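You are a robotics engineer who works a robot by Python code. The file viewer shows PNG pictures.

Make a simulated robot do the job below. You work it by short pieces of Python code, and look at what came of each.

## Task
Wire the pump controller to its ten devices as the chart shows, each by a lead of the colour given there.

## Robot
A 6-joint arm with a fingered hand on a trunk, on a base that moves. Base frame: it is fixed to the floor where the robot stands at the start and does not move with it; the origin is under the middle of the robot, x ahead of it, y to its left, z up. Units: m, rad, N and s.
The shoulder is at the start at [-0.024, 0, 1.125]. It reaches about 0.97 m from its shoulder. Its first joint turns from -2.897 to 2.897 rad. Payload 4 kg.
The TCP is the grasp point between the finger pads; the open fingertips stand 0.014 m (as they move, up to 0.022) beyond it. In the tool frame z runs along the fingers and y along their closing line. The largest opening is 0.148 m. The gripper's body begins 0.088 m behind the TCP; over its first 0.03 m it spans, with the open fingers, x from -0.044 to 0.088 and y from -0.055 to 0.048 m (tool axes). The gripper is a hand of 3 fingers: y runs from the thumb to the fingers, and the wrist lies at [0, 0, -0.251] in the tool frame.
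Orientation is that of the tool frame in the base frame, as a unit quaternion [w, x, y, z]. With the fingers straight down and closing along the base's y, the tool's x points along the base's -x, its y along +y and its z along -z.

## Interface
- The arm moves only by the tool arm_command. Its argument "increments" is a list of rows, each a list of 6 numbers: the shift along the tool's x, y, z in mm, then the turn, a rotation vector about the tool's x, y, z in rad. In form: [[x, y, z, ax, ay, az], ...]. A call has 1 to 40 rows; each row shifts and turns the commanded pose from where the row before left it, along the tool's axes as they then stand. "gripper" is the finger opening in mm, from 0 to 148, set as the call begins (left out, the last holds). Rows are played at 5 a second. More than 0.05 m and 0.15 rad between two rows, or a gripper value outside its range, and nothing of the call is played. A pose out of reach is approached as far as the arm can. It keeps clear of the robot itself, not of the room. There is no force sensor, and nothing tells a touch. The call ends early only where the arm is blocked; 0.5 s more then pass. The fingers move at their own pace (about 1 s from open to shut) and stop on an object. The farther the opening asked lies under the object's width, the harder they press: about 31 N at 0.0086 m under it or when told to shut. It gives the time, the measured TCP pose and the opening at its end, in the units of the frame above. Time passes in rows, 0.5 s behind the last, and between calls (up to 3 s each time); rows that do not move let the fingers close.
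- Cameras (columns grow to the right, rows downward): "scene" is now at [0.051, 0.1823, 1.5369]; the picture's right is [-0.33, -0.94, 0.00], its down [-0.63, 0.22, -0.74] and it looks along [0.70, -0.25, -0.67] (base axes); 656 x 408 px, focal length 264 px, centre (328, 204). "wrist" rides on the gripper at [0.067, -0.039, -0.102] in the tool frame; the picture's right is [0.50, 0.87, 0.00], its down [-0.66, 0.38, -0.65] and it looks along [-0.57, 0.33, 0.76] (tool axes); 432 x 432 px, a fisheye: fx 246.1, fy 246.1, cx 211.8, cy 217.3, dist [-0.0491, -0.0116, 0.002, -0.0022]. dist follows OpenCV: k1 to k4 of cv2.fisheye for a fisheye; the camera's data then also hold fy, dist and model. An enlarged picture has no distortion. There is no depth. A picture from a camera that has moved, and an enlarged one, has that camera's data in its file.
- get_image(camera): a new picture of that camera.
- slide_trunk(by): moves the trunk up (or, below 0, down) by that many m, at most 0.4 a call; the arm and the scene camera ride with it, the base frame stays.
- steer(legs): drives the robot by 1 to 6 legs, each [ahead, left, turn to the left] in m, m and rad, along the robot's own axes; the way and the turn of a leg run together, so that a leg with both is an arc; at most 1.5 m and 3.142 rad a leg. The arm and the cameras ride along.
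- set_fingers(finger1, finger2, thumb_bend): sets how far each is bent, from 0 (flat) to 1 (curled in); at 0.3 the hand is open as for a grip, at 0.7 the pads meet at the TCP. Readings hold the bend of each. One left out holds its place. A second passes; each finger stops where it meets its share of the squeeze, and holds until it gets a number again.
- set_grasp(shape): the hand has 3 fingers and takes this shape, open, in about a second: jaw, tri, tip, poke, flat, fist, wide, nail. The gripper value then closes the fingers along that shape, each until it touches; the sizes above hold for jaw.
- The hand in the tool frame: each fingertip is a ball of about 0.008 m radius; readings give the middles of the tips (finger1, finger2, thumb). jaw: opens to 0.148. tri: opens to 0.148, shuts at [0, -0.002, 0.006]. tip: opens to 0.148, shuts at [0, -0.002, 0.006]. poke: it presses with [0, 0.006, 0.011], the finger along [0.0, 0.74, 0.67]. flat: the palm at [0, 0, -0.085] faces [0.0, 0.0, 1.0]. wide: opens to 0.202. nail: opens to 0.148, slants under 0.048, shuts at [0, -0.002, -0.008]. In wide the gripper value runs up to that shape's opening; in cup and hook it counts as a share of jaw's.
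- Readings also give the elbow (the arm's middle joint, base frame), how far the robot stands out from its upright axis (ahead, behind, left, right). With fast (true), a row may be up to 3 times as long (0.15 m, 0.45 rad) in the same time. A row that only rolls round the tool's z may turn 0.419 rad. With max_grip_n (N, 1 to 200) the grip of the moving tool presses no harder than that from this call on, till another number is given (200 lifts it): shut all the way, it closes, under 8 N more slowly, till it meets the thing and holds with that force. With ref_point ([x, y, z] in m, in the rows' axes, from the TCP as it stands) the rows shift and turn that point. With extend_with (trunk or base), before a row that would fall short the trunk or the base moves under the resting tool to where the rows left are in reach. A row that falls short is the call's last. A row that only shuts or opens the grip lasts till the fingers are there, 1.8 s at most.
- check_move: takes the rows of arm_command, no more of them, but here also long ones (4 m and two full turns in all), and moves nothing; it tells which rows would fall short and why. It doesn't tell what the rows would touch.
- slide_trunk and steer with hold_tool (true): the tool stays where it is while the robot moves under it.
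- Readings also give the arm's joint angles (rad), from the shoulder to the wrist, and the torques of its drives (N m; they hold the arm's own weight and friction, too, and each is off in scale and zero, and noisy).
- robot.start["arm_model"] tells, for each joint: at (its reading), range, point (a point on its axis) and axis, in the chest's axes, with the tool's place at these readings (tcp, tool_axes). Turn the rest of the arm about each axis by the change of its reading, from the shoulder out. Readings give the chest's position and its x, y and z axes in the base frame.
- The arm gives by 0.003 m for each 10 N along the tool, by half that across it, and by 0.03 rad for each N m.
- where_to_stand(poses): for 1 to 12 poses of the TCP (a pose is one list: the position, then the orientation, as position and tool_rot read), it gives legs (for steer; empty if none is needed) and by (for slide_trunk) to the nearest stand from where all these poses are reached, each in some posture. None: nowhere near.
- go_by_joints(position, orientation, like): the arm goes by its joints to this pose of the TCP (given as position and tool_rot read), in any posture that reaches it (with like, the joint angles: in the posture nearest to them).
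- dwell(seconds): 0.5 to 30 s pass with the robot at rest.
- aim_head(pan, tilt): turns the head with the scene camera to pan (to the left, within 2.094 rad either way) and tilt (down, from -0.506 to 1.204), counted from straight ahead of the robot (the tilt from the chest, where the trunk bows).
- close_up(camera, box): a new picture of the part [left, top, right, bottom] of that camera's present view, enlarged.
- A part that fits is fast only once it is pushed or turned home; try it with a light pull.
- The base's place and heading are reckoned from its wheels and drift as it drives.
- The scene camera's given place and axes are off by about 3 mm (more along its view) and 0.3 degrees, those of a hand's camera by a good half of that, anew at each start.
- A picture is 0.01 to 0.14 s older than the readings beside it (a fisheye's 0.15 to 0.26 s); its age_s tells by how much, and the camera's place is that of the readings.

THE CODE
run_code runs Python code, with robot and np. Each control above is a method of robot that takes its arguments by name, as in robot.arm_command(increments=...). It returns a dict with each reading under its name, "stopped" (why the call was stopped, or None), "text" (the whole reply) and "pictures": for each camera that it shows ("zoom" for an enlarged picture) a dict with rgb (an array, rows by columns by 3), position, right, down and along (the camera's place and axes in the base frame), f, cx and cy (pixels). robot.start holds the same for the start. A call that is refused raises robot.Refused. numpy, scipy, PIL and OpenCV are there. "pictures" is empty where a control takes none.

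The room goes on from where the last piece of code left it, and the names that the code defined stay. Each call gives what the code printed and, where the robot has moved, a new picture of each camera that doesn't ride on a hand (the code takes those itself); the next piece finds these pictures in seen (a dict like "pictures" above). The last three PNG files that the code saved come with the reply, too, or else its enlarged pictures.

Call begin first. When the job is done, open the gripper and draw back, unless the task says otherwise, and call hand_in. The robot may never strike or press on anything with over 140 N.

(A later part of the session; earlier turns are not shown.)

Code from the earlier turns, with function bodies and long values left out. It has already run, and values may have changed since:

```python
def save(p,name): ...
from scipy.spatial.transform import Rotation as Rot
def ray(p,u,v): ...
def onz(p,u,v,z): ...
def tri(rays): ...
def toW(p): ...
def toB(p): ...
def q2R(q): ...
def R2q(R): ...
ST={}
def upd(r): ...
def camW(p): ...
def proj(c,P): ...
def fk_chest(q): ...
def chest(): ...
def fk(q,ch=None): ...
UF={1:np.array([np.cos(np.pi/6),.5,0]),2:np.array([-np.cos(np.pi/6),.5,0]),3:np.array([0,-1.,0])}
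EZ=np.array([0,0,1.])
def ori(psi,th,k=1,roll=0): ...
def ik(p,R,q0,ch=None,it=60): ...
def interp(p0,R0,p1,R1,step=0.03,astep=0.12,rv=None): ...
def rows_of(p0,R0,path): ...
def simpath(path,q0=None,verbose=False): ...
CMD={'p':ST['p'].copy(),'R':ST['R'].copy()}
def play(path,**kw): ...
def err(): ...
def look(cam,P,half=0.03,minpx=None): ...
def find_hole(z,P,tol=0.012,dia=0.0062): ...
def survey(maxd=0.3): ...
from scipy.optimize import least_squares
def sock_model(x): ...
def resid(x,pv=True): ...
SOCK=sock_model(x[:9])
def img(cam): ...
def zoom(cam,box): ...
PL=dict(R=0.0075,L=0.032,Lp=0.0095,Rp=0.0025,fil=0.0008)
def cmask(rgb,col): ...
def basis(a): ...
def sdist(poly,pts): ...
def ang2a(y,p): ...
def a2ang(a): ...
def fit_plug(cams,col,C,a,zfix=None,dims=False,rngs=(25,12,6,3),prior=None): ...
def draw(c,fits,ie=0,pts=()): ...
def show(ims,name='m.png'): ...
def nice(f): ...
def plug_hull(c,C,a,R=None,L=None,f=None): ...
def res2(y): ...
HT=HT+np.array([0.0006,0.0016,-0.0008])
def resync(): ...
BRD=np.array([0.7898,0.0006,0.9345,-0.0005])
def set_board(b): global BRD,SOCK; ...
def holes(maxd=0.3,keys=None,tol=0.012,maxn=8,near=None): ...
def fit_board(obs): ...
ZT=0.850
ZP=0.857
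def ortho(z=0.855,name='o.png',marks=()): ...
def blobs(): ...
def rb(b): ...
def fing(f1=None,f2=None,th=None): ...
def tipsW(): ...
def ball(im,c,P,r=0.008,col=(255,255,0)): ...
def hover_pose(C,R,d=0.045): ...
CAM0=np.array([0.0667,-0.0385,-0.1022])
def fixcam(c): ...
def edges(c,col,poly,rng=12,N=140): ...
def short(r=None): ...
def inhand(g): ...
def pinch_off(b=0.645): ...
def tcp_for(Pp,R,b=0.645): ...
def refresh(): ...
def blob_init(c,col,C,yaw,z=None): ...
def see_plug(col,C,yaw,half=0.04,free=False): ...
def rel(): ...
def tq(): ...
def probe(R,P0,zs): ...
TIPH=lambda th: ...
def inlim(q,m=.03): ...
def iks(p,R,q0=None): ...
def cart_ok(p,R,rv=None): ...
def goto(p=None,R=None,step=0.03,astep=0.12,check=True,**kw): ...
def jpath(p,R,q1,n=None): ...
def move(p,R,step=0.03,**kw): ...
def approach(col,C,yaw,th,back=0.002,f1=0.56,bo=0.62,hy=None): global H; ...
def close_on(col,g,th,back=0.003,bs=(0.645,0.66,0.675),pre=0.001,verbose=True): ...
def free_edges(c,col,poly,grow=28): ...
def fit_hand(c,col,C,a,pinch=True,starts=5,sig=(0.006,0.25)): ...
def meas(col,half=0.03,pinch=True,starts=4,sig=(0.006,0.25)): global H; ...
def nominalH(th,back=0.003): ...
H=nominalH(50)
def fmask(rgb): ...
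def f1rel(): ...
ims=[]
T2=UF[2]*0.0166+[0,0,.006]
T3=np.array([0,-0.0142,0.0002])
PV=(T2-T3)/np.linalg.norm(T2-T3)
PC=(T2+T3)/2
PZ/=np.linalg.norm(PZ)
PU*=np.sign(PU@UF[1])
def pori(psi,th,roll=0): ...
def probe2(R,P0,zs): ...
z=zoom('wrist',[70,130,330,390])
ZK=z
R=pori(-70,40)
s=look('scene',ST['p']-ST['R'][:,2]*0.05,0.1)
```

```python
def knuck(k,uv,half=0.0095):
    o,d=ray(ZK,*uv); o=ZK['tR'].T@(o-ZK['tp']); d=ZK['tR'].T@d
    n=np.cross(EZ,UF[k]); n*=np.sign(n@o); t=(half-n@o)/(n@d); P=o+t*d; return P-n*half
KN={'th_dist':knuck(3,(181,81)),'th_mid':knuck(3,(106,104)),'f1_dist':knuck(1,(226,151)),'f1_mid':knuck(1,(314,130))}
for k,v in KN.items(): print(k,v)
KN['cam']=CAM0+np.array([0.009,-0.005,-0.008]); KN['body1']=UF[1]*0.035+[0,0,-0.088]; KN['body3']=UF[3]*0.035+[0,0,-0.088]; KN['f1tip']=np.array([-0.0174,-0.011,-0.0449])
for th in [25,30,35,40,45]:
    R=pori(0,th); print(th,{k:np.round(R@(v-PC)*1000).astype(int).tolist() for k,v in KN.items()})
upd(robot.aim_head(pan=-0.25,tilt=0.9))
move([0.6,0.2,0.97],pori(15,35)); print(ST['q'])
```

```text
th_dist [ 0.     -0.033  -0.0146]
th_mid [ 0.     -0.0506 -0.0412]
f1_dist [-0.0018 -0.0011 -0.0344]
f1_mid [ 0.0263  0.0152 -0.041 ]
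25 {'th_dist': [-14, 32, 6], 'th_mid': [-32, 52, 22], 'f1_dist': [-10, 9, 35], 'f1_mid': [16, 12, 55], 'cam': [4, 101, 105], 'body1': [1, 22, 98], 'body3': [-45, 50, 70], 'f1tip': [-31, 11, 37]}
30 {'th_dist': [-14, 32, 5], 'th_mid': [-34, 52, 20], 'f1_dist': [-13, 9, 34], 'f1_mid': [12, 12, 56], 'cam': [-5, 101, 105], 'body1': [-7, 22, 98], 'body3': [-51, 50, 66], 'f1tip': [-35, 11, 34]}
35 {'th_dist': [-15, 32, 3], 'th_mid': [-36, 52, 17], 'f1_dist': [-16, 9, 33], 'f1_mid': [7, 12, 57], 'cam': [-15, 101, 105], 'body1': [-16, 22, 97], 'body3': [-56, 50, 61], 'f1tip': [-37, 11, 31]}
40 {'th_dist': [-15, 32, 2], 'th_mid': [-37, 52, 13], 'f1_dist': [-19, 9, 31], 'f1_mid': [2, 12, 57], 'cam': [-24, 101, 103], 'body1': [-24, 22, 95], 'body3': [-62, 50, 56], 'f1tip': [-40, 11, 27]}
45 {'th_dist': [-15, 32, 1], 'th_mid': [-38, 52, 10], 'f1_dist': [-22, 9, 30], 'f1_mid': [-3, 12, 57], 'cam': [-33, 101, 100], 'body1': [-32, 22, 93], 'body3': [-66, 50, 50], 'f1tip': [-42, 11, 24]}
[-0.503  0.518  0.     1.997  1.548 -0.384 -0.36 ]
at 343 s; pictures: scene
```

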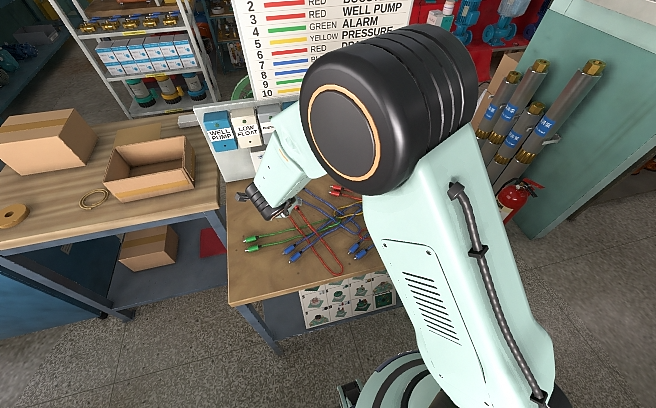

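```python
CAMT=CAM0+HT
def hov(C,R,d=0.045):
    q=PC+np.array([0.004,0.002,0.008]); v=R@(CAMT-q); v/=np.linalg.norm(v); return C+v*d-R@q
def nominalH(th,back=0.003):
    F=np.array(ST['r']['fingertips']); pc=(F[1]+F[2])/2; t=np.radians(th)
    a=PU*np.cos(t)+PZ*np.sin(t); up=PU*np.sin(t)-PZ*np.cos(t)
    return pc+a*back-up*0.003,a
def rel():
    C,a=H; F=np.array(ST['r']['fingertips']); pc=(F[1]+F[2])/2; d=C-pc; up=np.cross(PV,a); up/=np.linalg.norm(up); up*=np.sign(up@PU)
    return 'th_rel %.1f side %.1f ahead %.1f above %.1f lat %.1f gap %.1f'%(np.degrees(np.arctan2(a@PZ,a@PU)),np.degrees(np.arcsin(a@PV)),d@a*1000,d@up*1000,d@PV*1000,np.linalg.norm(F[1]-F[2])*1000)
def tips_at(b2,b3):
    return np.array([UF[2]*rb(b2)+[0,0,.006],[0,-np.interp(b3,[.55,.59,.625,.655],[.0275,.0205,.0146,.0105]),0]])
def hover(col,C,yaw,th,hy=None):
    C=np.array([C[0],C[1],ZP]); R=pori(yaw if hy is None else hy,th); p=hov(C,R)
    if np.linalg.norm(p[:2]-CMD['p'][:2])>0.06 or Rot.from_matrix(CMD['R'].T@R).magnitude()>0.4:
        if CMD['p'][2]<0.925: goto([CMD['p'][0],CMD['p'][1],0.93])
        move([p[0],p[1],0.93],R)
    move(p,R); fing(1.0,0.59,0.565)
    g,c=see_plug(col,C,yaw,0.045); print('hover',nice(g))
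    if g['n']<45 or g['med']>0.5: show([draw(c,[g]),img('wrist')]); raise RuntimeError('bad fit')
    return g,c
def pick(col,g,th,back=0.003,hz=0.0102,firm=(0.677,0.657),dyaw=0,lift=0.015):
    global H
    R=pori(g['yaw']+dyaw,th); a=ang2a(np.radians(g['yaw']),0); Pp=g['C']-a*back; base=CMD['p']-ST['p']; base[2]=0.0003
    def pose(b2,b3,h):
        p=Pp-R@PC+base; p[2]=ZT+h-(tips_at(b2,b3)@R.T)[:,2].mean()+base[2]; return p
    fing(None,0.62,0.59)
    goto(pose(.62,.59,0.034),R); goto(pose(.62,.59,0.013),R,step=0.008)
    H=(R.T@(g['C']-CMD['p']+base),R.T@a); g2,c=meas(col,pinch=False,starts=1); ims=[draw(c,[g2])]; print('down',nice(g2),rel(),tq()[[1,3]])
    if g2['ok'] and abs(g2['C'][2]-ZP)<0.003:
        Pp=g2['C']-a*back; base=CMD['p']-ST['p']; base[2]=0.0003
    goto(pose(.62,.59,hz+.0008),R,check=False); fing(None,0.645,0.615)
    goto(pose(.65,.62,hz),R,check=False); fing(None,0.66,0.635); fing(None,*firm)
    goto(CMD['p']+[0,0,lift],step=0.005)
    H=nominalH(th,back); g3,c=meas(col); print('lift',nice(g3),g3['ok'],rel(),ST['r']['fingertips'][1:]); ims.append(draw(c,[g3]))
    return g3,ims
g,c=hover('red',[0.653,0.20],22,37); ims=[draw(c,[g])]
g3,i2=pick('red',g,37); show(ims+i2)
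```

```text
hover C [0.6595 0.1992 0.857 ] yaw 20.8 pitch 0.0 n 125 med 0.06
down C [0.6593 0.1984 0.8554] yaw 21.0 pitch 0.4 n 162 med 0.08 th_rel 36.4 side -0.3 ahead 6.7 above -7.3 lat -1.6 gap 39.0 [-22.06  -4.63]
lift C [0.6524 0.2038 0.8741] yaw 21.0 pitch -0.2 n 0 med 9.00 False th_rel 37.0 side 0.0 ahead 3.0 above -3.0 lat 0.0 gap 16.4 [[-0.0125, -0.0106, -0.0006], [0.0002, -0.0052, -0.0094]]
at 355 s; pictures: scene, m.png
```

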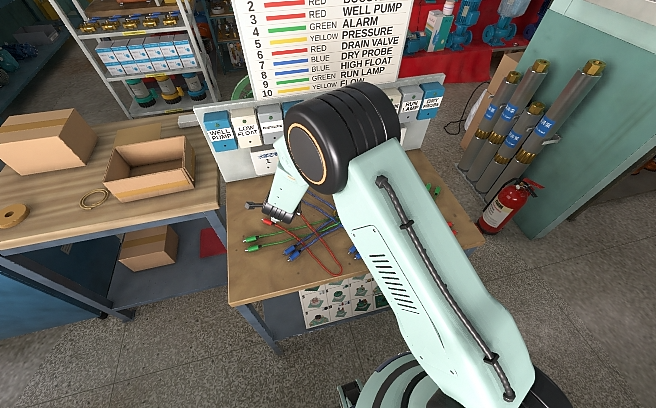

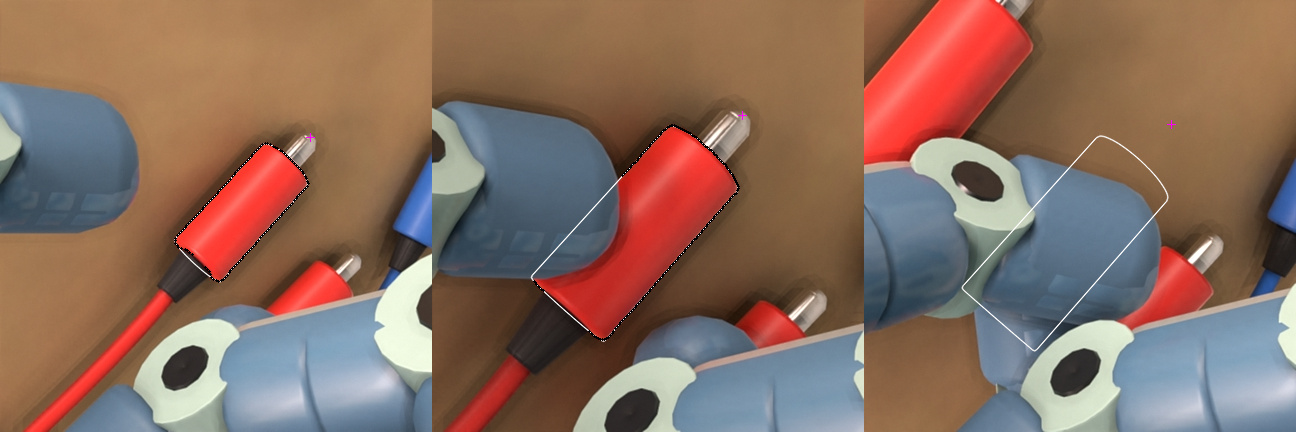

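```python
goto(CMD['p']+[-0.02,0,0.05]); fing(0.55,0.55,0.5); upd(robot.set_grasp(shape='jaw')); goto(gripper=60)
def bori(psi,th,roll=0):
    psi,th=np.radians(psi),np.radians(th); a=np.array([np.cos(psi),np.sin(psi),0])
    z=np.sin(th)*a-np.cos(th)*EZ; y=np.cos(th)*a+np.sin(th)*EZ
    return Rot.from_rotvec(a*np.radians(roll)).as_matrix()@np.c_[np.cross(y,z),y,z]
move([0.62,0.22,0.92],bori(20,18)); print(ST['q'])
ims=[]
for b in [0.8,0.9,1.0]:
    fing(0.55,0.55,b); print(b,ST['r']['bend'],ST['r']['fingertips'])
    fing(0.655,0.655); print('  ',ST['r']['bend'],ST['r']['fingertips']); ims.append(refresh())
show(ims)
```

```text
[-0.377  0.675  0.     1.705 -0.11   0.367  0.117]
0.8 [0.55, 0.55, 0.86] [[0.03, 0.0178, 0.006], [-0.0306, 0.0189, 0.0061], [0.0002, 0.0092, -0.006]]
   [0.65, 0.65, 0.85] [[0.0151, 0.009, 0.0061], [-0.0155, 0.0097, 0.0052], [-0.0007, 0.0113, -0.0094]]
0.9 [0.55, 0.55, 0.93] [[0.031, 0.0178, 0.0061], [-0.0315, 0.0184, 0.0051], [-0.0003, 0.0208, -0.0253]]
   [0.65, 0.65, 0.91] [[0.0146, 0.0096, 0.0062], [-0.0151, 0.0092, 0.0055], [-0.0009, 0.0223, -0.0217]]
1.0 [0.55, 0.55, 1.0] [[0.0307, 0.0177, 0.0055], [-0.0309, 0.0183, 0.006], [0.0, 0.0276, -0.0394]]
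   [0.65, 0.65, 1.0] [[0.0142, 0.0094, 0.0062], [-0.0153, 0.0094, 0.0057], [-0.0003, 0.0294, -0.0382]]
at 372 s; pictures: scene, m.png
```

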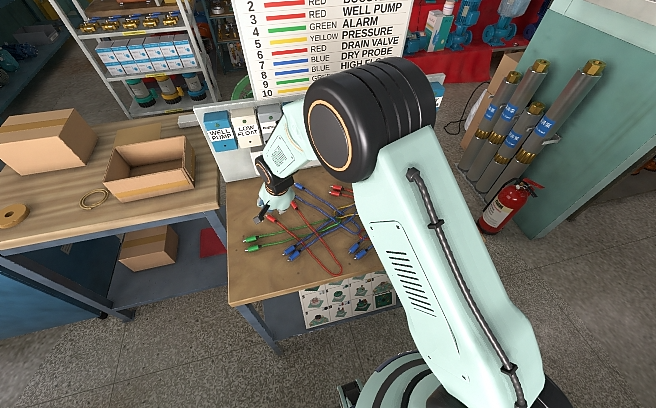

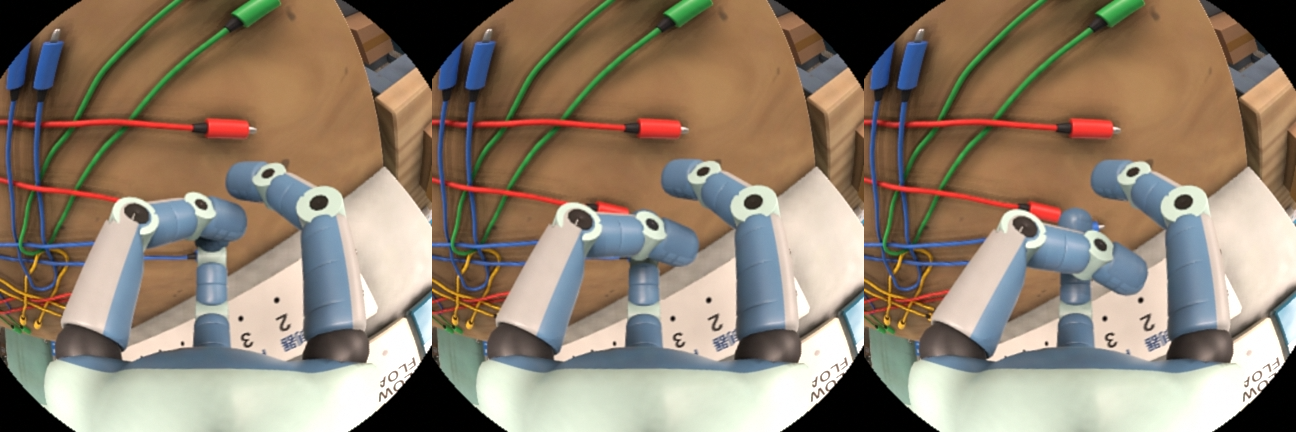

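```python
PV=np.array([-1.,0,0]); PU=np.array([0,1.,0]); PZ=EZ.copy(); PC=np.array([0,0.5*rb(.657),0.006]); PI=(0,1)
def pori(psi,th,roll=0): return bori(psi,th,roll)
def rel():
    C,a=H; F=np.array(ST['r']['fingertips']); pc=(F[0]+F[1])/2; d=C-pc; up=np.cross(PV,a); up/=np.linalg.norm(up); up*=np.sign(-up[2])
    return 'th_rel %.1f side %.1f ahead %.1f above %.1f lat %.1f gap %.1f'%(np.degrees(np.arctan2(a@PZ,a@PU)),np.degrees(np.arcsin(a@PV)),d@a*1000,d@up*1000,d@PV*1000,np.linalg.norm(F[1]-F[0])*1000)
def nominalH(th,back=0.003):
    F=np.array(ST['r']['fingertips']); pc=(F[0]+F[1])/2; t=np.radians(th)
    return pc+(PU*np.cos(t)+PZ*np.sin(t))*back-(PU*np.sin(t)-PZ*np.cos(t))*0.002,PU*np.cos(t)+PZ*np.sin(t)
def fit_hand(c,col,C,a,pinch=True,starts=5,sig=(0.006,0.25)):
    E=free_edges(c,col,plug_hull(c,C,a),40)
    x0=np.r_[C,a2ang(a)]; T=tipsW(); pm=(T[0]+T[1])/2; v=T[0]-T[1]; v/=np.linalg.norm(v)
    if len(E)<8: return dict(C=C,a=a,yaw=np.degrees(x0[3]),pitch=np.degrees(x0[4]),R=PL['R'],L=PL['L'],n=0,med=9,E=[E],sd=np.ones(5),ok=False)
    def res(x):
        aa=ang2a(x[3],x[4]); o=[sdist(plug_hull(c,x[:3],aa),E),(x[:3]-x0[:3])/sig[0],(x[3:]-x0[3:])/sig[1]]
        if pinch:
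            q=x[:3]+aa*((pm-x[:3])@aa); o.append([(q-pm)@v/0.001])
        return np.concatenate(o)
    best=None; rs=np.random.RandomState(0)
    for i in range(starts):
        x=x0+(i>0)*rs.randn(5)*[.002,.002,.002,.12,.12]
        for fs in (6,2,0.6):
            s=least_squares(res,x,loss='cauchy',f_scale=fs,x_scale=[1e-3]*3+[.05]*2,max_nfev=25); x=s.x
        if best is None or s.cost<best.cost: best=s
    x=best.x; rr=best.fun[:len(E)]; aa=ang2a(x[3],x[4]); n=int((np.abs(rr)<1.2).sum())
    cov=np.linalg.inv(best.jac.T@best.jac+1e-6*np.eye(5))*0.5**2
    return dict(C=x[:3].copy(),a=aa,yaw=np.degrees(x[3]),pitch=np.degrees(x[4]),R=PL['R'],L=PL['L'],n=n,med=float(np.median(np.abs(rr))),E=[E],sd=np.sqrt(np.diag(cov))*[1e3,1e3,1e3,57.3,57.3],ok=n>40 and n>0.55*len(E))
def hov(C,R,d=0.04):
    q=np.array([0.006,-0.004,0.012]); v=R@(CAMT-q); v/=np.linalg.norm(v); return C+v*d-R@q
def hover(col,C,yaw,th,hy=None):
    C=np.array([C[0],C[1],ZP]); R=pori(yaw if hy is None else hy,th); p=hov(C,R)
    if np.linalg.norm(p[:2]-CMD['p'][:2])>0.06 or Rot.from_matrix(CMD['R'].T@R).magnitude()>0.4:
        if CMD['p'][2]<0.925: goto([CMD['p'][0],CMD['p'][1],0.93])
        move([p[0],p[1],0.93],R)
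    move(p,R); fing(0.61,0.61,1.0)
    g,c=see_plug(col,C,yaw,0.045); print('hover',nice(g))
    if g['n']<45 or g['med']>0.5: show([draw(c,[g]),img('wrist')]); raise RuntimeError('bad fit')
    return g,c
cw=refresh(); print(onz(cw,1088-864,129,ZP))
g,c=hover('red',onz(cw,1088-864,129,ZP),35,20); ims=[draw(c,[g])]
th=20; back=0.003
R=pori(g['yaw'],th); a=g['a']; Pp=g['C']-a*back; base=CMD['p']-ST['p']; base[2]=0.0003
def pose(b,h):
    p=Pp-R@PC+base; p[2]=ZT+h-(R@np.array([0,.5*rb(b),.006]))[2]+base[2]; return p
fing(0.62,0.62); goto(pose(.62,0.034),R); goto(pose(.62,0.014),R,step=0.008)
for h in [0.012,0.011,0.010,0.009]:
    goto(pose(.62,h),R); refresh(); print(h,(tipsW()[:2,2]-ZT)*1000,tq()[[1,3]],err()[0])
H=(ST['R'].T@(g['C']-ST['p']),ST['R'].T@a); g2,c=meas('red',pinch=False,starts=1); ims.append(draw(c,[g2])); print('down',nice(g2),rel())
show(ims+[refresh()])
```

```text
[0.6341 0.2441 0.857 ]
hover C [0.6359 0.246  0.857 ] yaw 41.2 pitch 0.0 n 123 med 0.36
0.012 [10.0774 10.8391] [-22.75  -5.39] [ 1.9907 -0.2997 -1.6304]
0.011 [9.1632 9.938 ] [-22.41  -5.14] [ 1.781  -1.258  -1.5331]
0.01 [10.4272  8.6793] [-20.91  -4.94] [ 2.393  -0.7224 -0.917 ]
0.009 [11.6029 10.9063] [-19.8   -4.41] [ 1.09   -0.4215  1.6028]
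down C [0.6351 0.2457 0.858 ] yaw 40.8 pitch -0.4 n 191 med 0.12 th_rel 20.5 side 0.3 ahead -0.5 above -3.3 lat -0.9 gap 39.3
at 380 s; pictures: scene, m.png
```

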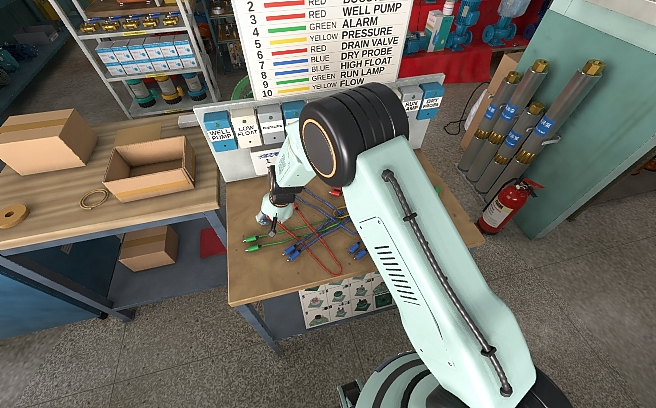

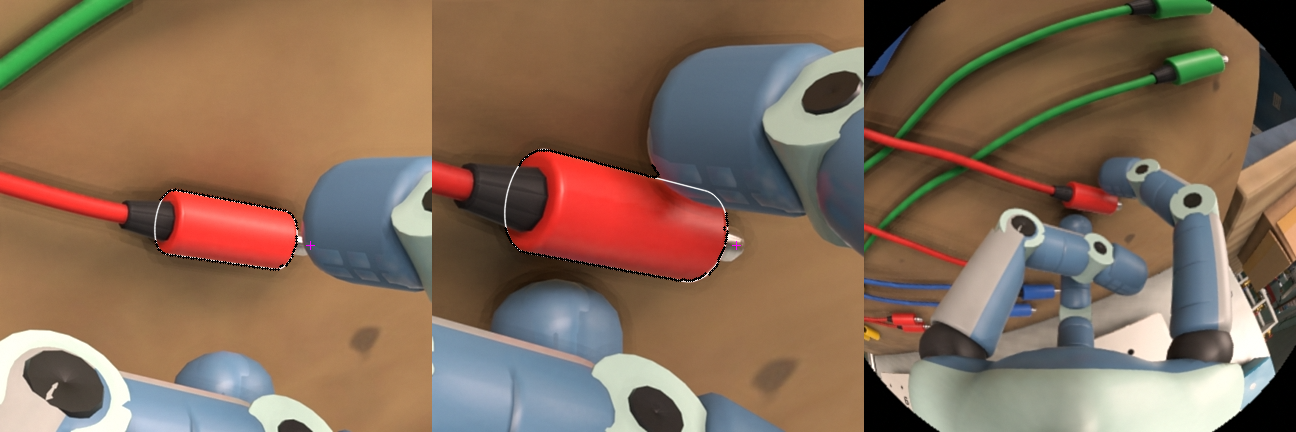

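```python
Pp=g2['C']-a*back; base=CMD['p']-ST['p']; base[2]=0.0003
goto(pose(.655,0.0102),R); ims=[]
for b in [0.65,0.665,0.678]:
    fing(b,b); g,c=meas('red',starts=2); print(b,nice(g),rel(),ST['r']['fingertips'][:2],(tipsW()[:2,2]-ZT)*1000); ims.append(draw(c,[g]))
goto(CMD['p']+[0,0,0.012],step=0.004); g,c=meas('red',starts=2); print(nice(g),rel(),ST['r']['fingertips'][:2]); ims.append(draw(c,[g]))
show(ims)
```

```text
0.65 C [0.6374 0.2429 0.8568] yaw 39.9 pitch -1.5 n 108 med 0.21 th_rel 21.5 side 1.3 ahead 0.2 above -3.4 lat 2.4 gap 32.5 [[0.0169, 0.0087, 0.0052], [-0.0155, 0.0103, 0.0062]] [10.4024 10.0683]
0.665 C [0.6364 0.2426 0.8582] yaw 38.0 pitch -3.8 n 105 med 0.17 th_rel 23.8 side 3.3 ahead 0.8 above -2.9 lat 1.4 gap 26.7 [[0.0132, 0.0073, 0.0045], [-0.0134, 0.0094, 0.0037]] [10.4496 11.9709]
0.678 C [0.6396 0.2499 0.8571] yaw 56.5 pitch -1.3 n 99 med 0.12 th_rel 21.6 side -15.4 ahead 3.2 above -4.1 lat 1.2 gap 23.3 [[0.0147, 0.0075, 0.0087], [-0.008, 0.0128, 0.0083]] [10.2271 12.4596]
C [0.6395 0.2431 0.8584] yaw 40.4 pitch 1.5 n 68 med 0.42 th_rel 18.5 side 0.7 ahead 6.2 above -13.2 lat 0.2 gap 27.4 [[0.0088, -0.0003, 0.0063], [-0.0163, 0.0106, 0.006]]
at 386 s; pictures: scene, m.png
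```

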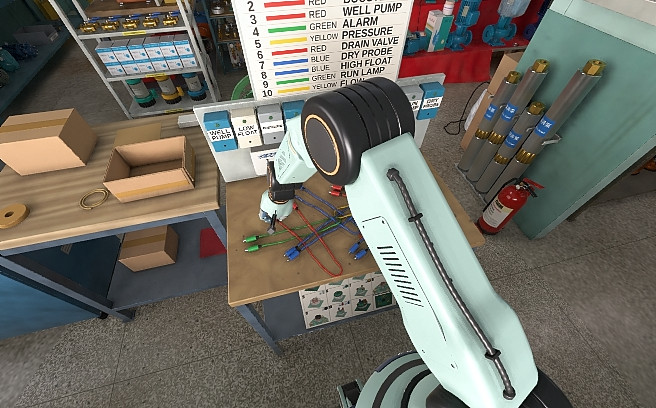

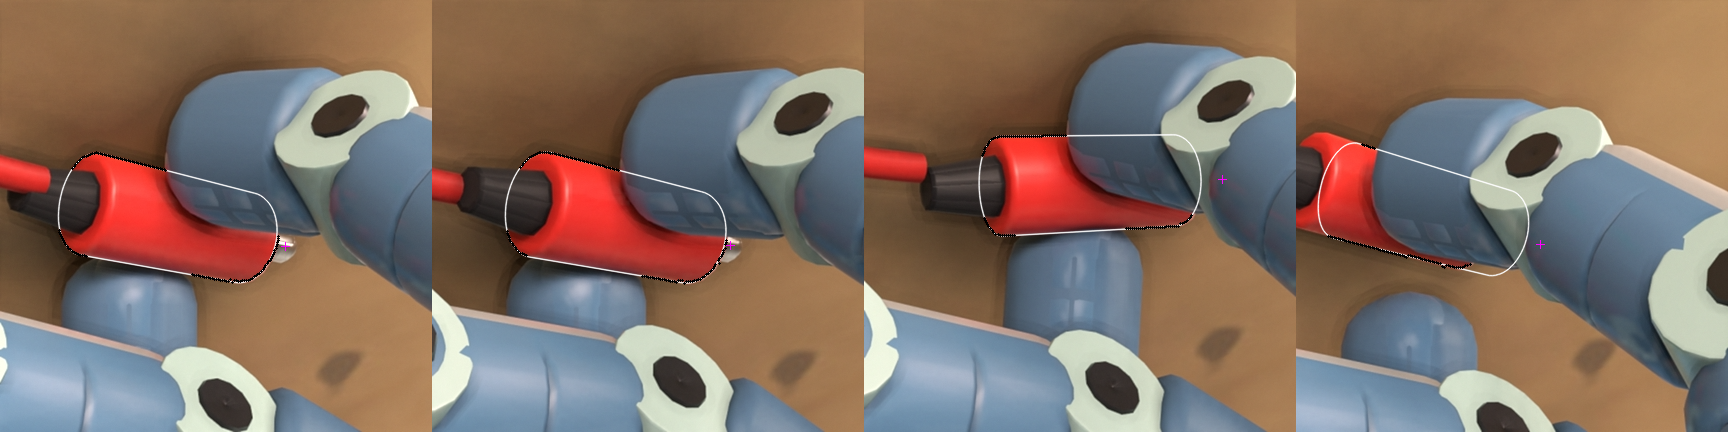

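```python
for i in range(6):
    r=upd(robot.dwell(seconds=0.5)); print(r['time_s'],r['bend'],r['fingertips'])
r=fing(0.678,0.678); print(r['text'])
for i in range(3):
    r=upd(robot.dwell(seconds=0.5)); print(r['time_s'],r['bend'],r['fingertips'])
show([look('wrist',ST['p'],0.035)])
```

```text
387.3 [0.7, 0.67, 1.0] [[0.0088, -0.0003, 0.0063], [-0.0128, 0.0072, 0.0058], [-0.0004, 0.028, -0.0398]]
387.8 [0.7, 0.67, 1.0] [[0.0088, -0.0003, 0.0063], [-0.0128, 0.0072, 0.0058], [0.0007, 0.0288, -0.0387]]
388.3 [0.7, 0.67, 1.0] [[0.0088, -0.0003, 0.0063], [-0.0128, 0.0072, 0.0058], [0.0008, 0.0282, -0.0392]]
388.8 [0.7, 0.67, 1.0] [[0.0088, -0.0003, 0.0063], [-0.0128, 0.0072, 0.0058], [-0.0002, 0.0283, -0.039]]
389.3 [0.7, 0.67, 1.0] [[0.0088, -0.0003, 0.0063], [-0.0128, 0.0072, 0.0058], [-0.0002, 0.0283, -0.039]]
389.9 [0.7, 0.67, 1.0] [[0.0088, -0.0003, 0.0063], [-0.0128, 0.0072, 0.0058], [0.0002, 0.0287, -0.0389]]
time_s: 391.1
position: [0.6316, 0.3945, 0.8754]
tool_rot: [0.027, 0.153, 0.973, 0.172]
finger_gap: 0.0368
shape: fingers
bend: [0.67, 0.67, 1.0]
fingertips: [[0.0122, 0.0068, 0.0056], [-0.0128, 0.0072, 0.0058], [-0.0003, 0.0269, -0.0409]]
joint angles: [-0.346, 0.778, 0.0, 1.669, 0.328, 0.3, -0.679]
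joint torques: [-0.59, -22.48, 0.07, -5.23, 0.16, -0.25, 0.08]
elbow: [0.463, 0.1302, 1.3734]
trunk travel left (down, up): [-0.306, 0.011]
robot x, y, heading: [0.2764, -0.1006, 0.542]
stands out: [0.605, 0.26, 0.35, 0.26]
chest position: [0.2396, -0.1204, 1.1621]
chest axes: [[0.8534, 0.5133, -0.0904], [-0.5154, 0.8569, 0.0], [0.0774, 0.0466, 0.9959]]
head pan, tilt: [-0.248, 0.901]
391.7 [0.67, 0.67, 1.0] [[0.0122, 0.0068, 0.0056], [-0.0128, 0.0072, 0.0058], [-0.0003, 0.0285, -0.0379]]
392.2 [0.67, 0.67, 1.0] [[0.0122, 0.0068, 0.0056], [-0.0128, 0.0072, 0.0058], [0.0008, 0.0279, -0.0399]]
392.7 [0.67, 0.67, 1.0] [[0.0122, 0.0068, 0.0056], [-0.0128, 0.0072, 0.0058], [-0.0003, 0.0282, -0.0376]]
at 393 s; pictures: scene, m.png
```

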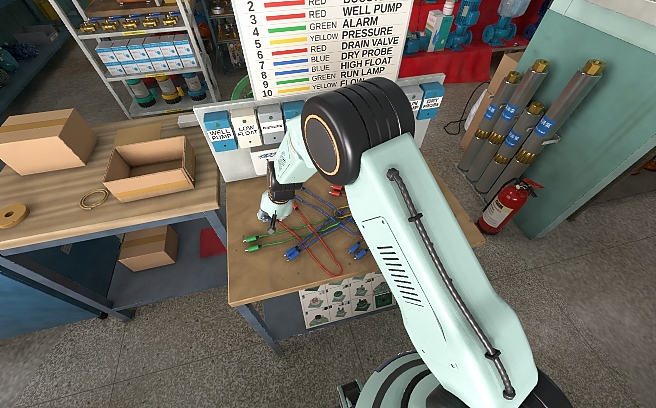

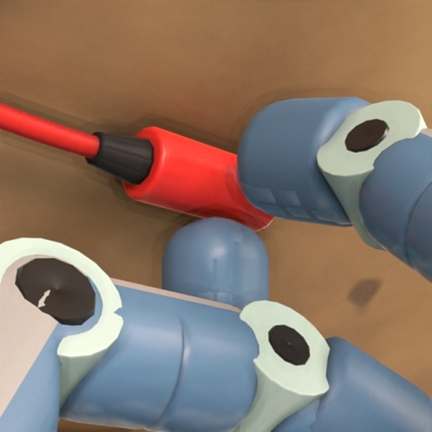

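```python
goto(CMD['p']+[-0.01,0,0.05],max_grip_n=12); fing(0.55,0.55,0.5)
fing(1.0,0.55,0.48); fing(None,0.73)
for b in [0.48,0.5,0.52,0.54,0.56,0.58,0.6,0.5]:
    fing(None,None,b); print(b,ST['r']['bend'],ST['r']['fingertips'])
for b in [0.71,0.72,0.73,0.74,0.75,0.73]:
    fing(None,b); print(b,ST['r']['bend'],ST['r']['fingertips'])
show([refresh()])
```

```text
0.48 [0.99, 0.73, 0.41] [[-0.0183, -0.0111, -0.0424], [-0.0024, 0.0011, 0.0018], [-0.0008, -0.0422, 0.0028]]
0.5 [1.0, 0.73, 0.43] [[-0.0186, -0.0109, -0.0458], [-0.0024, 0.0011, 0.0018], [-0.0005, -0.0345, -0.0017]]
0.52 [1.0, 0.73, 0.53] [[-0.0186, -0.0109, -0.0458], [-0.0024, 0.0011, 0.0018], [0.0, -0.0303, -0.0028]]
0.54 [1.0, 0.73, 0.54] [[-0.0186, -0.0109, -0.0458], [-0.0024, 0.0011, 0.0018], [-0.0007, -0.0271, -0.0034]]
0.56 [1.0, 0.73, 0.57] [[-0.0186, -0.0109, -0.0458], [-0.0024, 0.0011, 0.0018], [-0.0005, -0.0226, -0.0028]]
0.58 [1.0, 0.73, 0.58] [[-0.0186, -0.0109, -0.0458], [-0.0024, 0.0011, 0.0018], [0.0008, -0.0207, -0.0027]]
0.6 [1.0, 0.73, 0.61] [[-0.0186, -0.0109, -0.0458], [-0.0024, 0.0011, 0.0018], [0.0003, -0.0172, -0.0041]]
0.5 [1.0, 0.73, 0.52] [[-0.0186, -0.0109, -0.0458], [-0.0024, 0.0011, 0.0018], [-0.0004, -0.0314, -0.0021]]
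0.71 [1.0, 0.71, 0.51] [[-0.0186, -0.0109, -0.0458], [-0.0044, 0.0034, 0.005], [-0.0006, -0.0332, -0.0018]]
0.72 [1.0, 0.72, 0.51] [[-0.0186, -0.0109, -0.0458], [-0.0034, 0.0018, 0.0037], [-0.0006, -0.0332, -0.0018]]
0.73 [1.0, 0.73, 0.51] [[-0.0186, -0.0109, -0.0458], [-0.0022, 0.0022, 0.002], [-0.0006, -0.0332, -0.0018]]
0.74 [1.0, 0.74, 0.51] [[-0.0186, -0.0109, -0.0458], [-0.0002, -0.0003, 0.0008], [-0.0006, -0.0332, -0.0018]]
0.75 [1.0, 0.75, 0.51] [[-0.0186, -0.0109, -0.0458], [-0.0001, -0.0009, 0.0008], [-0.0006, -0.0332, -0.0018]]
0.73 [1.0, 0.73, 0.51] [[-0.0186, -0.0109, -0.0458], [-0.0019, 0.0009, 0.0021], [-0.0006, -0.0332, -0.0018]]
at 411 s; pictures: scene, m.png
```

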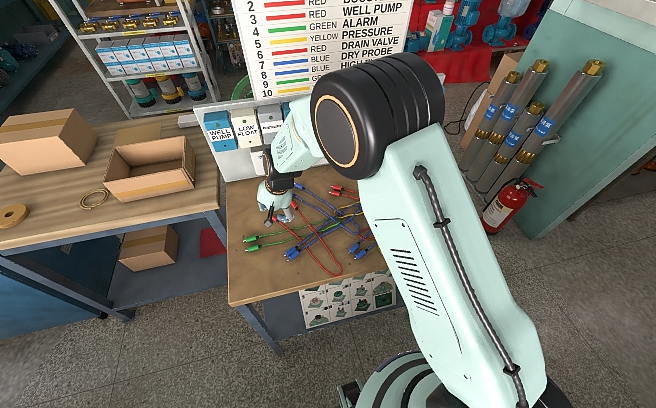

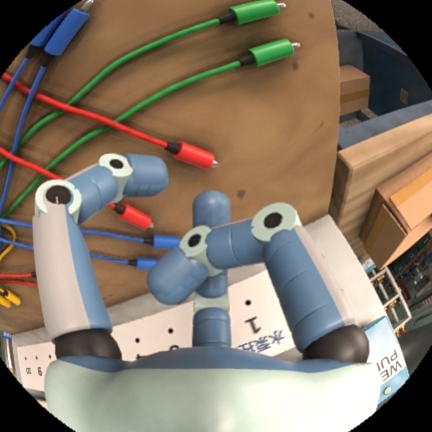

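```python
PV=np.array([-0.03,0.995,0.09]); PV/=np.linalg.norm(PV); PC=np.array([-0.0005,-0.0155,-0.001])
PZ=EZ-PV*(EZ@PV); PZ/=np.linalg.norm(PZ); PU=np.cross(PV,PZ); PU*=np.sign(PU[0]); PI=(2,1)
def pori(psi,th,roll=0):
    psi,th=np.radians(psi),np.radians(th); a=np.array([np.cos(psi),np.sin(psi),0])
    z=np.sin(th)*a-np.cos(th)*EZ; u=np.cos(th)*a+np.sin(th)*EZ
    return Rot.from_rotvec(a*np.radians(roll)).as_matrix()@np.c_[u,np.cross(z,u),z]@np.c_[PU,np.cross(PZ,PU),PZ].T
def rel():
    C,a=H; F=np.array(ST['r']['fingertips']); pc=(F[PI[0]]+F[PI[1]])/2; d=C-pc; up=np.cross(PV,a); up/=np.linalg.norm(up); up*=np.sign(-up[2])
    return 'th_rel %.1f side %.1f ahead %.1f above %.1f lat %.1f gap %.1f'%(np.degrees(np.arctan2(a@PZ,a@PU)),np.degrees(np.arcsin(a@PV)),d@a*1000,d@up*1000,d@PV*1000,np.linalg.norm(F[PI[0]]-F[PI[1]])*1000)
def nominalH(th,back=0.003):
    t=np.radians(th); return PC+(PU*np.cos(t)+PZ*np.sin(t))*back-(PU*np.sin(t)-PZ*np.cos(t))*0.003,PU*np.cos(t)+PZ*np.sin(t)
def meas(col,half=0.03,pinch=False,starts=2,sig=(0.006,0.25)):
    global H
    refresh(); C=ST['p']+ST['R']@H[0]; a=ST['R']@H[1]
    c=look('wrist',C+a*0.004,half); g=fit_hand(c,col,C,a,False,starts,sig)
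    if g['ok']: H=inhand(g)
    return g,c
def hov(C,R,d=0.04):
    q=PC+np.array([0.006,0.0,0.008]); v=R@(CAMT-q); v/=np.linalg.norm(v); return C+v*d-R@q
def hover(col,C,yaw,th,hy=None):
    C=np.array([C[0],C[1],ZP]); R=pori(yaw if hy is None else hy,th); p=hov(C,R)
    if np.linalg.norm(p[:2]-CMD['p'][:2])>0.06 or Rot.from_matrix(CMD['R'].T@R).magnitude()>0.4:
        if CMD['p'][2]<0.925: goto([CMD['p'][0],CMD['p'][1],0.93])
        move([p[0],p[1],0.93],R)
    move(p,R)
    g,c=see_plug(col,C,yaw,0.045); print('hover',nice(g))
    if g['n']<45 or g['med']>0.6: show([draw(c,[g]),img('wrist')]); raise RuntimeError('bad fit')
    return g,c
fing(1.0,0.74,0.46); fing(None,None,0.46); print(ST['r']['fingertips'])
th=37; back=0.003
g,c=hover('red',[0.639,0.243],38,th); ims=[draw(c,[g])]
R=pori(g['yaw'],th); a=g['a']; lat=np.array([-a[1],a[0],0]); Pp=g['C']-a*back-lat*0.002; base=CMD['p']-ST['p']; base[2]=0.0003
def pose(h): return np.array([Pp[0],Pp[1],ZT+h])-R@PC+base
goto(pose(0.034),R); goto(pose(0.016),R,step=0.008)
for h in [0.014,0.012,0.011,0.010]:
    goto(pose(h),R); refresh(); print(h,(tipsW()[1:,2]-ZT)*1000,tq()[[1,3]],err()[0],ST['r']['fingertips'][1:])
H=(ST['R'].T@(g['C']-ST['p']),ST['R'].T@a); g2,c=meas('red',starts=1); ims.append(draw(c,[g2])); print('down',nice(g2),rel())
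show(ims+[refresh()])
```

```text
[[-0.0186, -0.0109, -0.0458], [-0.001, -0.0001, 0.0003], [0.0005, -0.04, -0.0006]]
hover C [0.6351 0.2385 0.857 ] yaw 36.7 pitch 0.0 n 114 med 0.55
0.014 [13.9993 11.9482] [-21.63  -4.46] [ 2.3666  0.5459 -0.3531] [[-0.001, -0.0001, 0.0003], [0.0005, -0.04, -0.0006]]
0.012 [12.2326 10.2015] [-21.16  -4.14] [ 2.9022 -0.5921 -0.1204] [[-0.001, -0.0001, 0.0003], [0.0005, -0.04, -0.0006]]
0.011 [11.3481 10.5118] [-20.99  -4.46] [ 2.5018  0.2548 -0.0052] [[-0.001, -0.0001, 0.0003], [0.0002, -0.0386, -0.0021]]
0.01 [10.8983 10.0653] [-20.81  -3.48] [2.4247 0.2949 0.5455] [[-0.001, -0.0001, 0.0003], [0.0002, -0.0386, -0.0021]]
down C [0.6356 0.2373 0.8574] yaw 36.8 pitch 0.3 n 218 med 0.07 th_rel 36.7 side -0.0 ahead 3.8 above -3.1 lat 3.5 gap 38.6
at 422 s; pictures: scene, m.png
```

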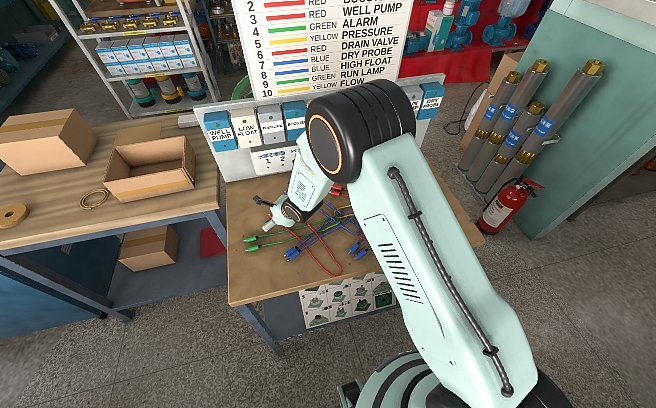

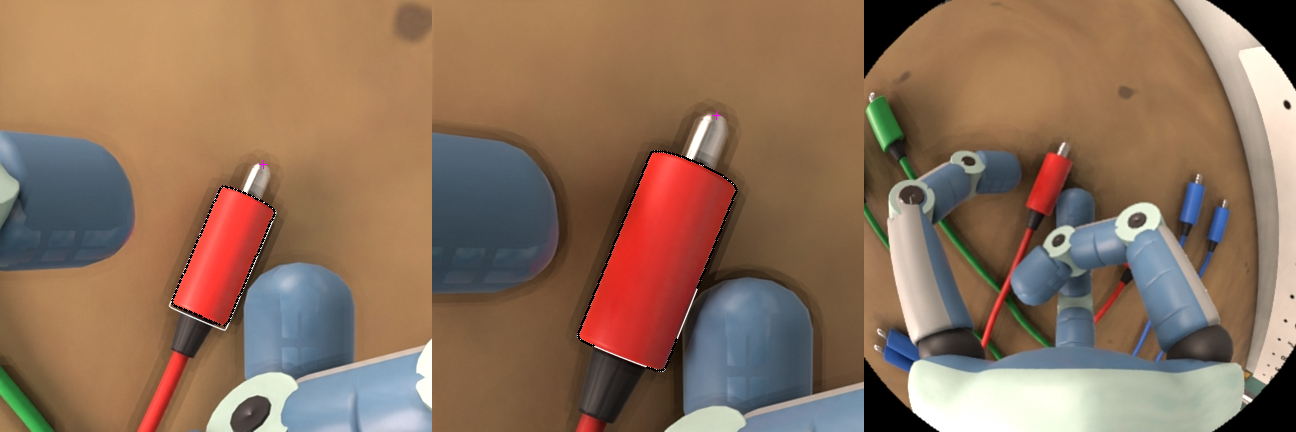

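```python
ims=[]
for b in [0.52,0.55,0.59]:
    fing(None,None,b); g,c=meas('red'); print(b,nice(g),rel(),ST['r']['bend'],ST['r']['fingertips'][1:],(tipsW()[1:,2]-ZT)*1000); ims.append(draw(c,[g]))
goto(CMD['p']+[0,0,0.012],step=0.004); g,c=meas('red'); print(nice(g),rel(),ST['r']['fingertips'][1:]); ims.append(draw(c,[g]))
show(ims)
```

```text
0.52 C [0.6369 0.2356 0.8576] yaw 36.1 pitch 0.4 n 150 med 0.19 th_rel 36.7 side 0.8 ahead 4.6 above -3.8 lat 0.8 gap 29.3 [1.0, 0.74, 0.53] [[-0.001, -0.0001, 0.0003], [0.0004, -0.029, -0.0045]] [10.2991 12.359 ]
0.55 C [0.6371 0.2333 0.8583] yaw 35.8 pitch -0.5 n 131 med 0.07 th_rel 37.5 side 1.1 ahead 4.4 above -3.2 lat 0.6 gap 25.8 [1.0, 0.74, 0.54] [[-0.0017, 0.0002, 0.0004], [-0.0003, -0.0248, -0.0057]] [ 9.8769 13.3209]
0.59 C [0.6396 0.2326 0.8576] yaw 39.2 pitch 1.3 n 129 med 0.04 th_rel 35.7 side -2.3 ahead 5.3 above -3.8 lat -0.7 gap 24.3 [1.0, 0.73, 0.59] [[-0.0017, 0.003, 0.001], [-0.0004, -0.0208, -0.0036]] [10.0478 12.3505]
C [0.6384 0.2327 0.869 ] yaw 35.2 pitch 1.0 n 126 med 0.09 th_rel 36.0 side 1.6 ahead 4.5 above -3.7 lat 0.4 gap 24.9 [[-0.0014, 0.002, 0.0006], [-0.0003, -0.0228, -0.0018]]
at 426 s; pictures: scene, m.png
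```

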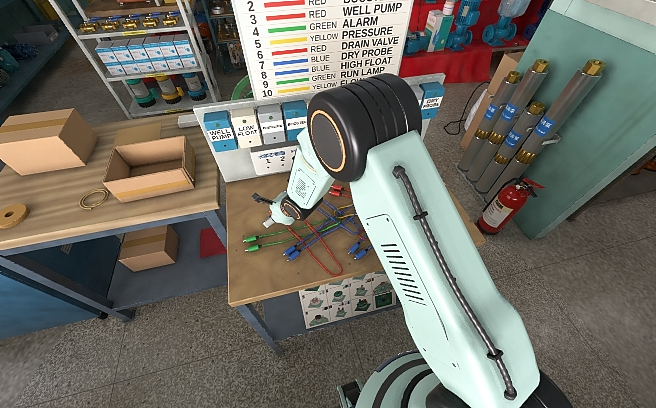

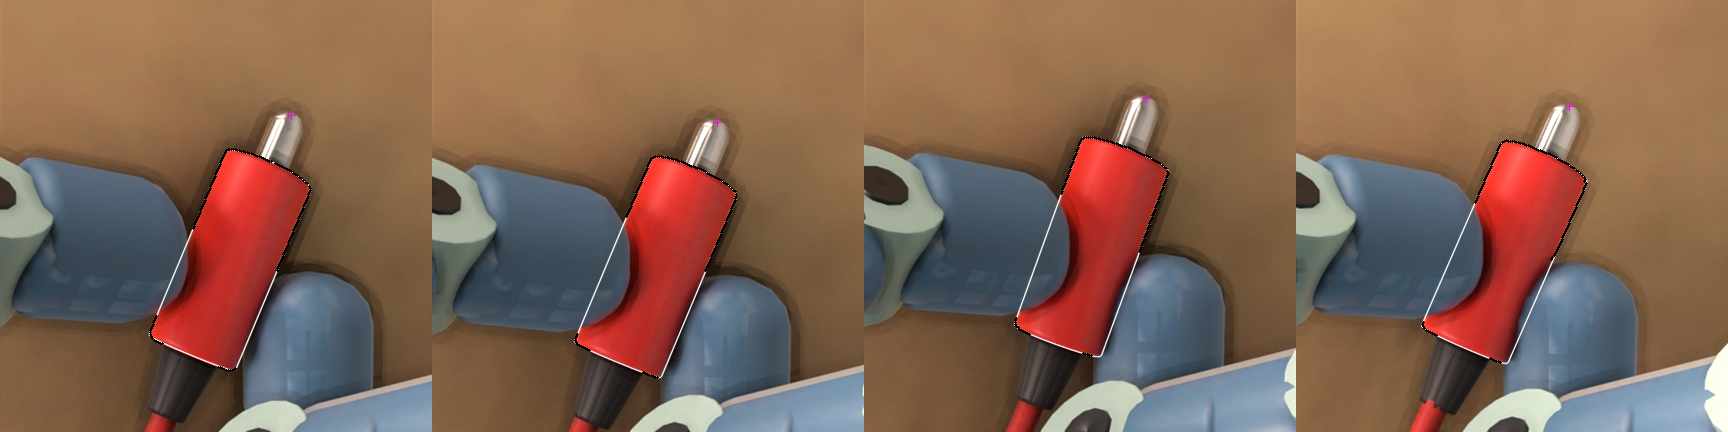

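```python
def tipT(): return H[0]+H[1]*(PL['L']/2+PL['Lp'])
def ins_R(roll=0,n=None):
    n=np.array([np.cos(BRD[3]),np.sin(BRD[3]),0]) if n is None else n
    a=H[1]; v=PV-a*(a@PV); v/=np.linalg.norm(v)
    vw=np.cross(n,EZ); vw/=np.linalg.norm(vw); vw=Rot.from_rotvec(n*np.radians(roll)).as_matrix()@vw
    return np.c_[n,vw,np.cross(n,vw)]@np.c_[a,v,np.cross(a,v)].T
def board_shift(obs):
    A=np.eye(3)*(0.0003/0.002)**2; b=np.zeros(3)
    for k,o,d,_ in obs:
        M=np.eye(3)-np.outer(d,d); A+=M; b+=M@(o-SOCK[k])
    t=np.linalg.solve(A,b); return t,[round(np.linalg.norm(np.cross(SOCK[k]+t-o,d))*1000,2) for k,o,d,_ in obs]
upd(robot.dwell(seconds=3)); g,c=meas('red'); print(nice(g),rel())
goto(CMD['p']+[0,0,0.04],step=0.01)
R=ins_R(); S=SOCK[3]
move(S-[0.03,0,0]-R@tipT(),R,step=0.012); upd(robot.dwell(seconds=0.5)); print(ST['q'])
g,c=meas('red'); print(nice(g),g['sd'],rel())
ob=holes(near=S,maxn=4,tol=0.006); print([o[0] for o in ob],board_shift(ob))
show([refresh(),draw(c,[g]),look('wrist',S-[0.015,0,0],0.04)])
```

```text
C [0.6386 0.2325 0.8685] yaw 35.1 pitch 0.7 n 126 med 0.07 th_rel 36.2 side 1.6 ahead 4.5 above -3.8 lat 0.3 gap 24.9
[-0.248  0.735  0.     1.635  1.871 -0.244 -0.171]
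C [0.7397 0.1238 0.9342] yaw -0.7 pitch 2.1 n 129 med 0.20 [0.038  0.0464 0.1109 0.2068 0.5042] th_rel 34.2 side 2.4 ahead 4.5 above -4.4 lat 1.0 gap 23.7
[3, 2, 4] (array([-0.0006,  0.0001,  0.0001]), [np.float64(0.03), np.float64(0.07), np.float64(0.09)])
at 435 s; pictures: scene, m.png
```

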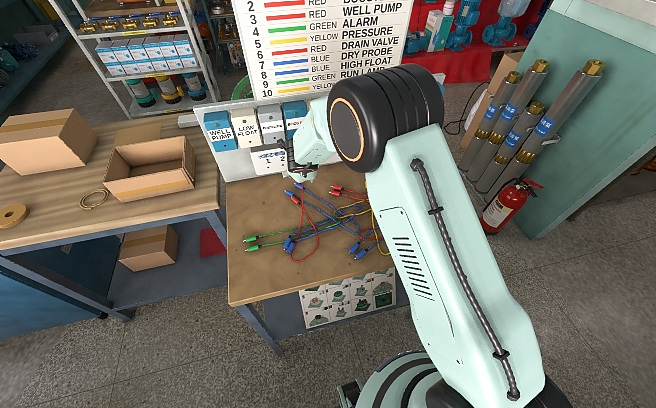

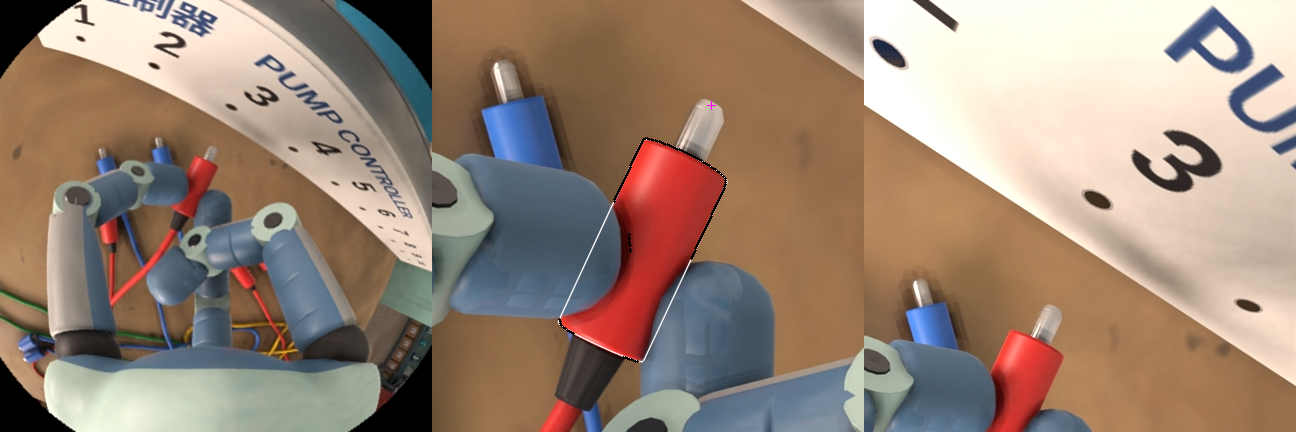

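```python
def tipW(): return ST['p']+ST['R']@tipT()
def align(col,k,gap,t,roll=0,rot=True):
    Rn=ins_R(roll) if rot else ST['R']; dR=Rn@ST['R'].T
    pn=SOCK[k]+t-[gap,0,0]-Rn@tipT()
    goto(CMD['p']+pn-ST['p'],dR@CMD['R'],step=0.008,astep=0.04)
def check(col,k,maxn=3):
    g,c=meas(col); ob=holes(near=SOCK[k],maxn=maxn,tol=0.006,maxd=0.22); t,res=board_shift(ob)
    e=(tipW()-SOCK[k]-t)*1000; print('  tip-hole',np.round(e,1),'yaw %.1f pitch %.1f n %d'%(g['yaw'],g['pitch'],g['n']),g['ok'],[o[0] for o in ob],np.round(t*1000,1),rel(),tq()[[0,1,3]])
    return g,c,t,e
t=board_shift(ob)[0]
align('red',3,0.004,t); g,c,t,e=check('red',3); ims=[draw(c,[g],pts=[SOCK[3]+t])]
align('red',3,0.001,t,rot=False); g,c,t,e=check('red',3); ims.append(draw(c,[g],pts=[SOCK[3]+t]))
show(ims)
```

```text
tip-hole [-3.4  0.6 -0.4] yaw 0.4 pitch 0.7 n 124 True [] [0. 0. 0.] th_rel 33.4 side 1.9 ahead 4.6 above -5.2 lat 1.1 gap 23.7 [ -0.21 -24.29  -6.18]
  tip-hole [-1.   0.7 -0.4] yaw 0.4 pitch 1.0 n 120 True [] [0. 0. 0.] th_rel 33.1 side 1.7 ahead 4.7 above -5.5 lat 1.1 gap 23.7 [  0.02 -23.75  -6.98]
at 437 s; pictures: scene, m.png
```

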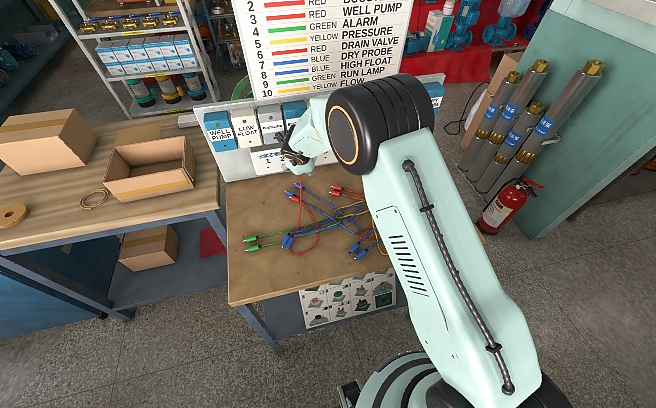

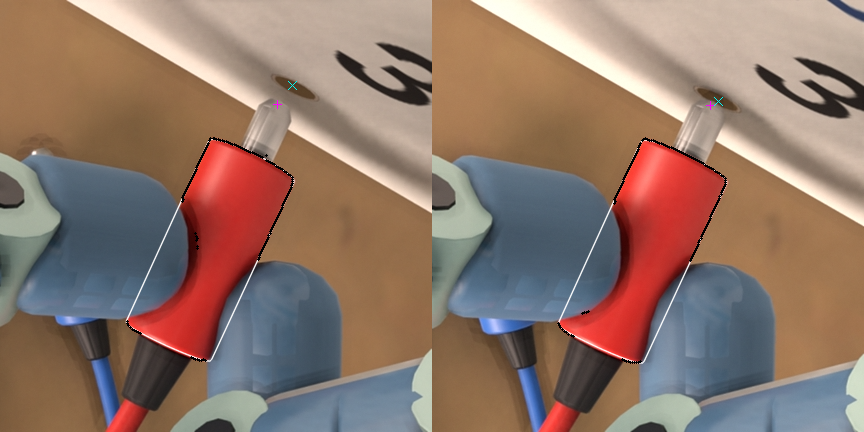

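```python
ims=[]
for d in ([0.006,-0.0005,0.0006],[0.005,0,0]):
    goto(CMD['p']+d,step=0.003,check=False); g,c=meas('red'); e=(tipW()-SOCK[3])*1000
    print(np.round(e,1),nice(g),rel(),ST['r']['fingertips'][1:],tq()[[0,1,3]],err()[0]); ims.append(draw(c,[g],pts=[SOCK[3]]))
show(ims)
```

```text
[ 5.6  0.1 -0. ] C [0.786  0.1244 0.935 ] yaw 89.3 pitch 0.9 n 19 med 0.33 th_rel 33.1 side 1.7 ahead 5.1 above -6.8 lat 0.0 gap 19.4 [[-0.001, -0.0003, 0.0], [0.0001, -0.0193, -0.0036]] [ -0.32 -24.06  -6.43] [ 4.0357  0.3123 -1.186 ]
[10.3  0.5  0.1] C [0.7771 0.1248 0.9349] yaw 0.5 pitch 1.0 n 0 med 9.00 th_rel 33.1 side 1.7 ahead 5.1 above -6.8 lat 0.0 gap 19.4 [[-0.001, -0.0003, 0.0], [0.0001, -0.0193, -0.0036]] [  0.07 -23.64  -6.83] [ 3.7176  0.738  -1.1308]
at 439 s; pictures: scene, m.png
```

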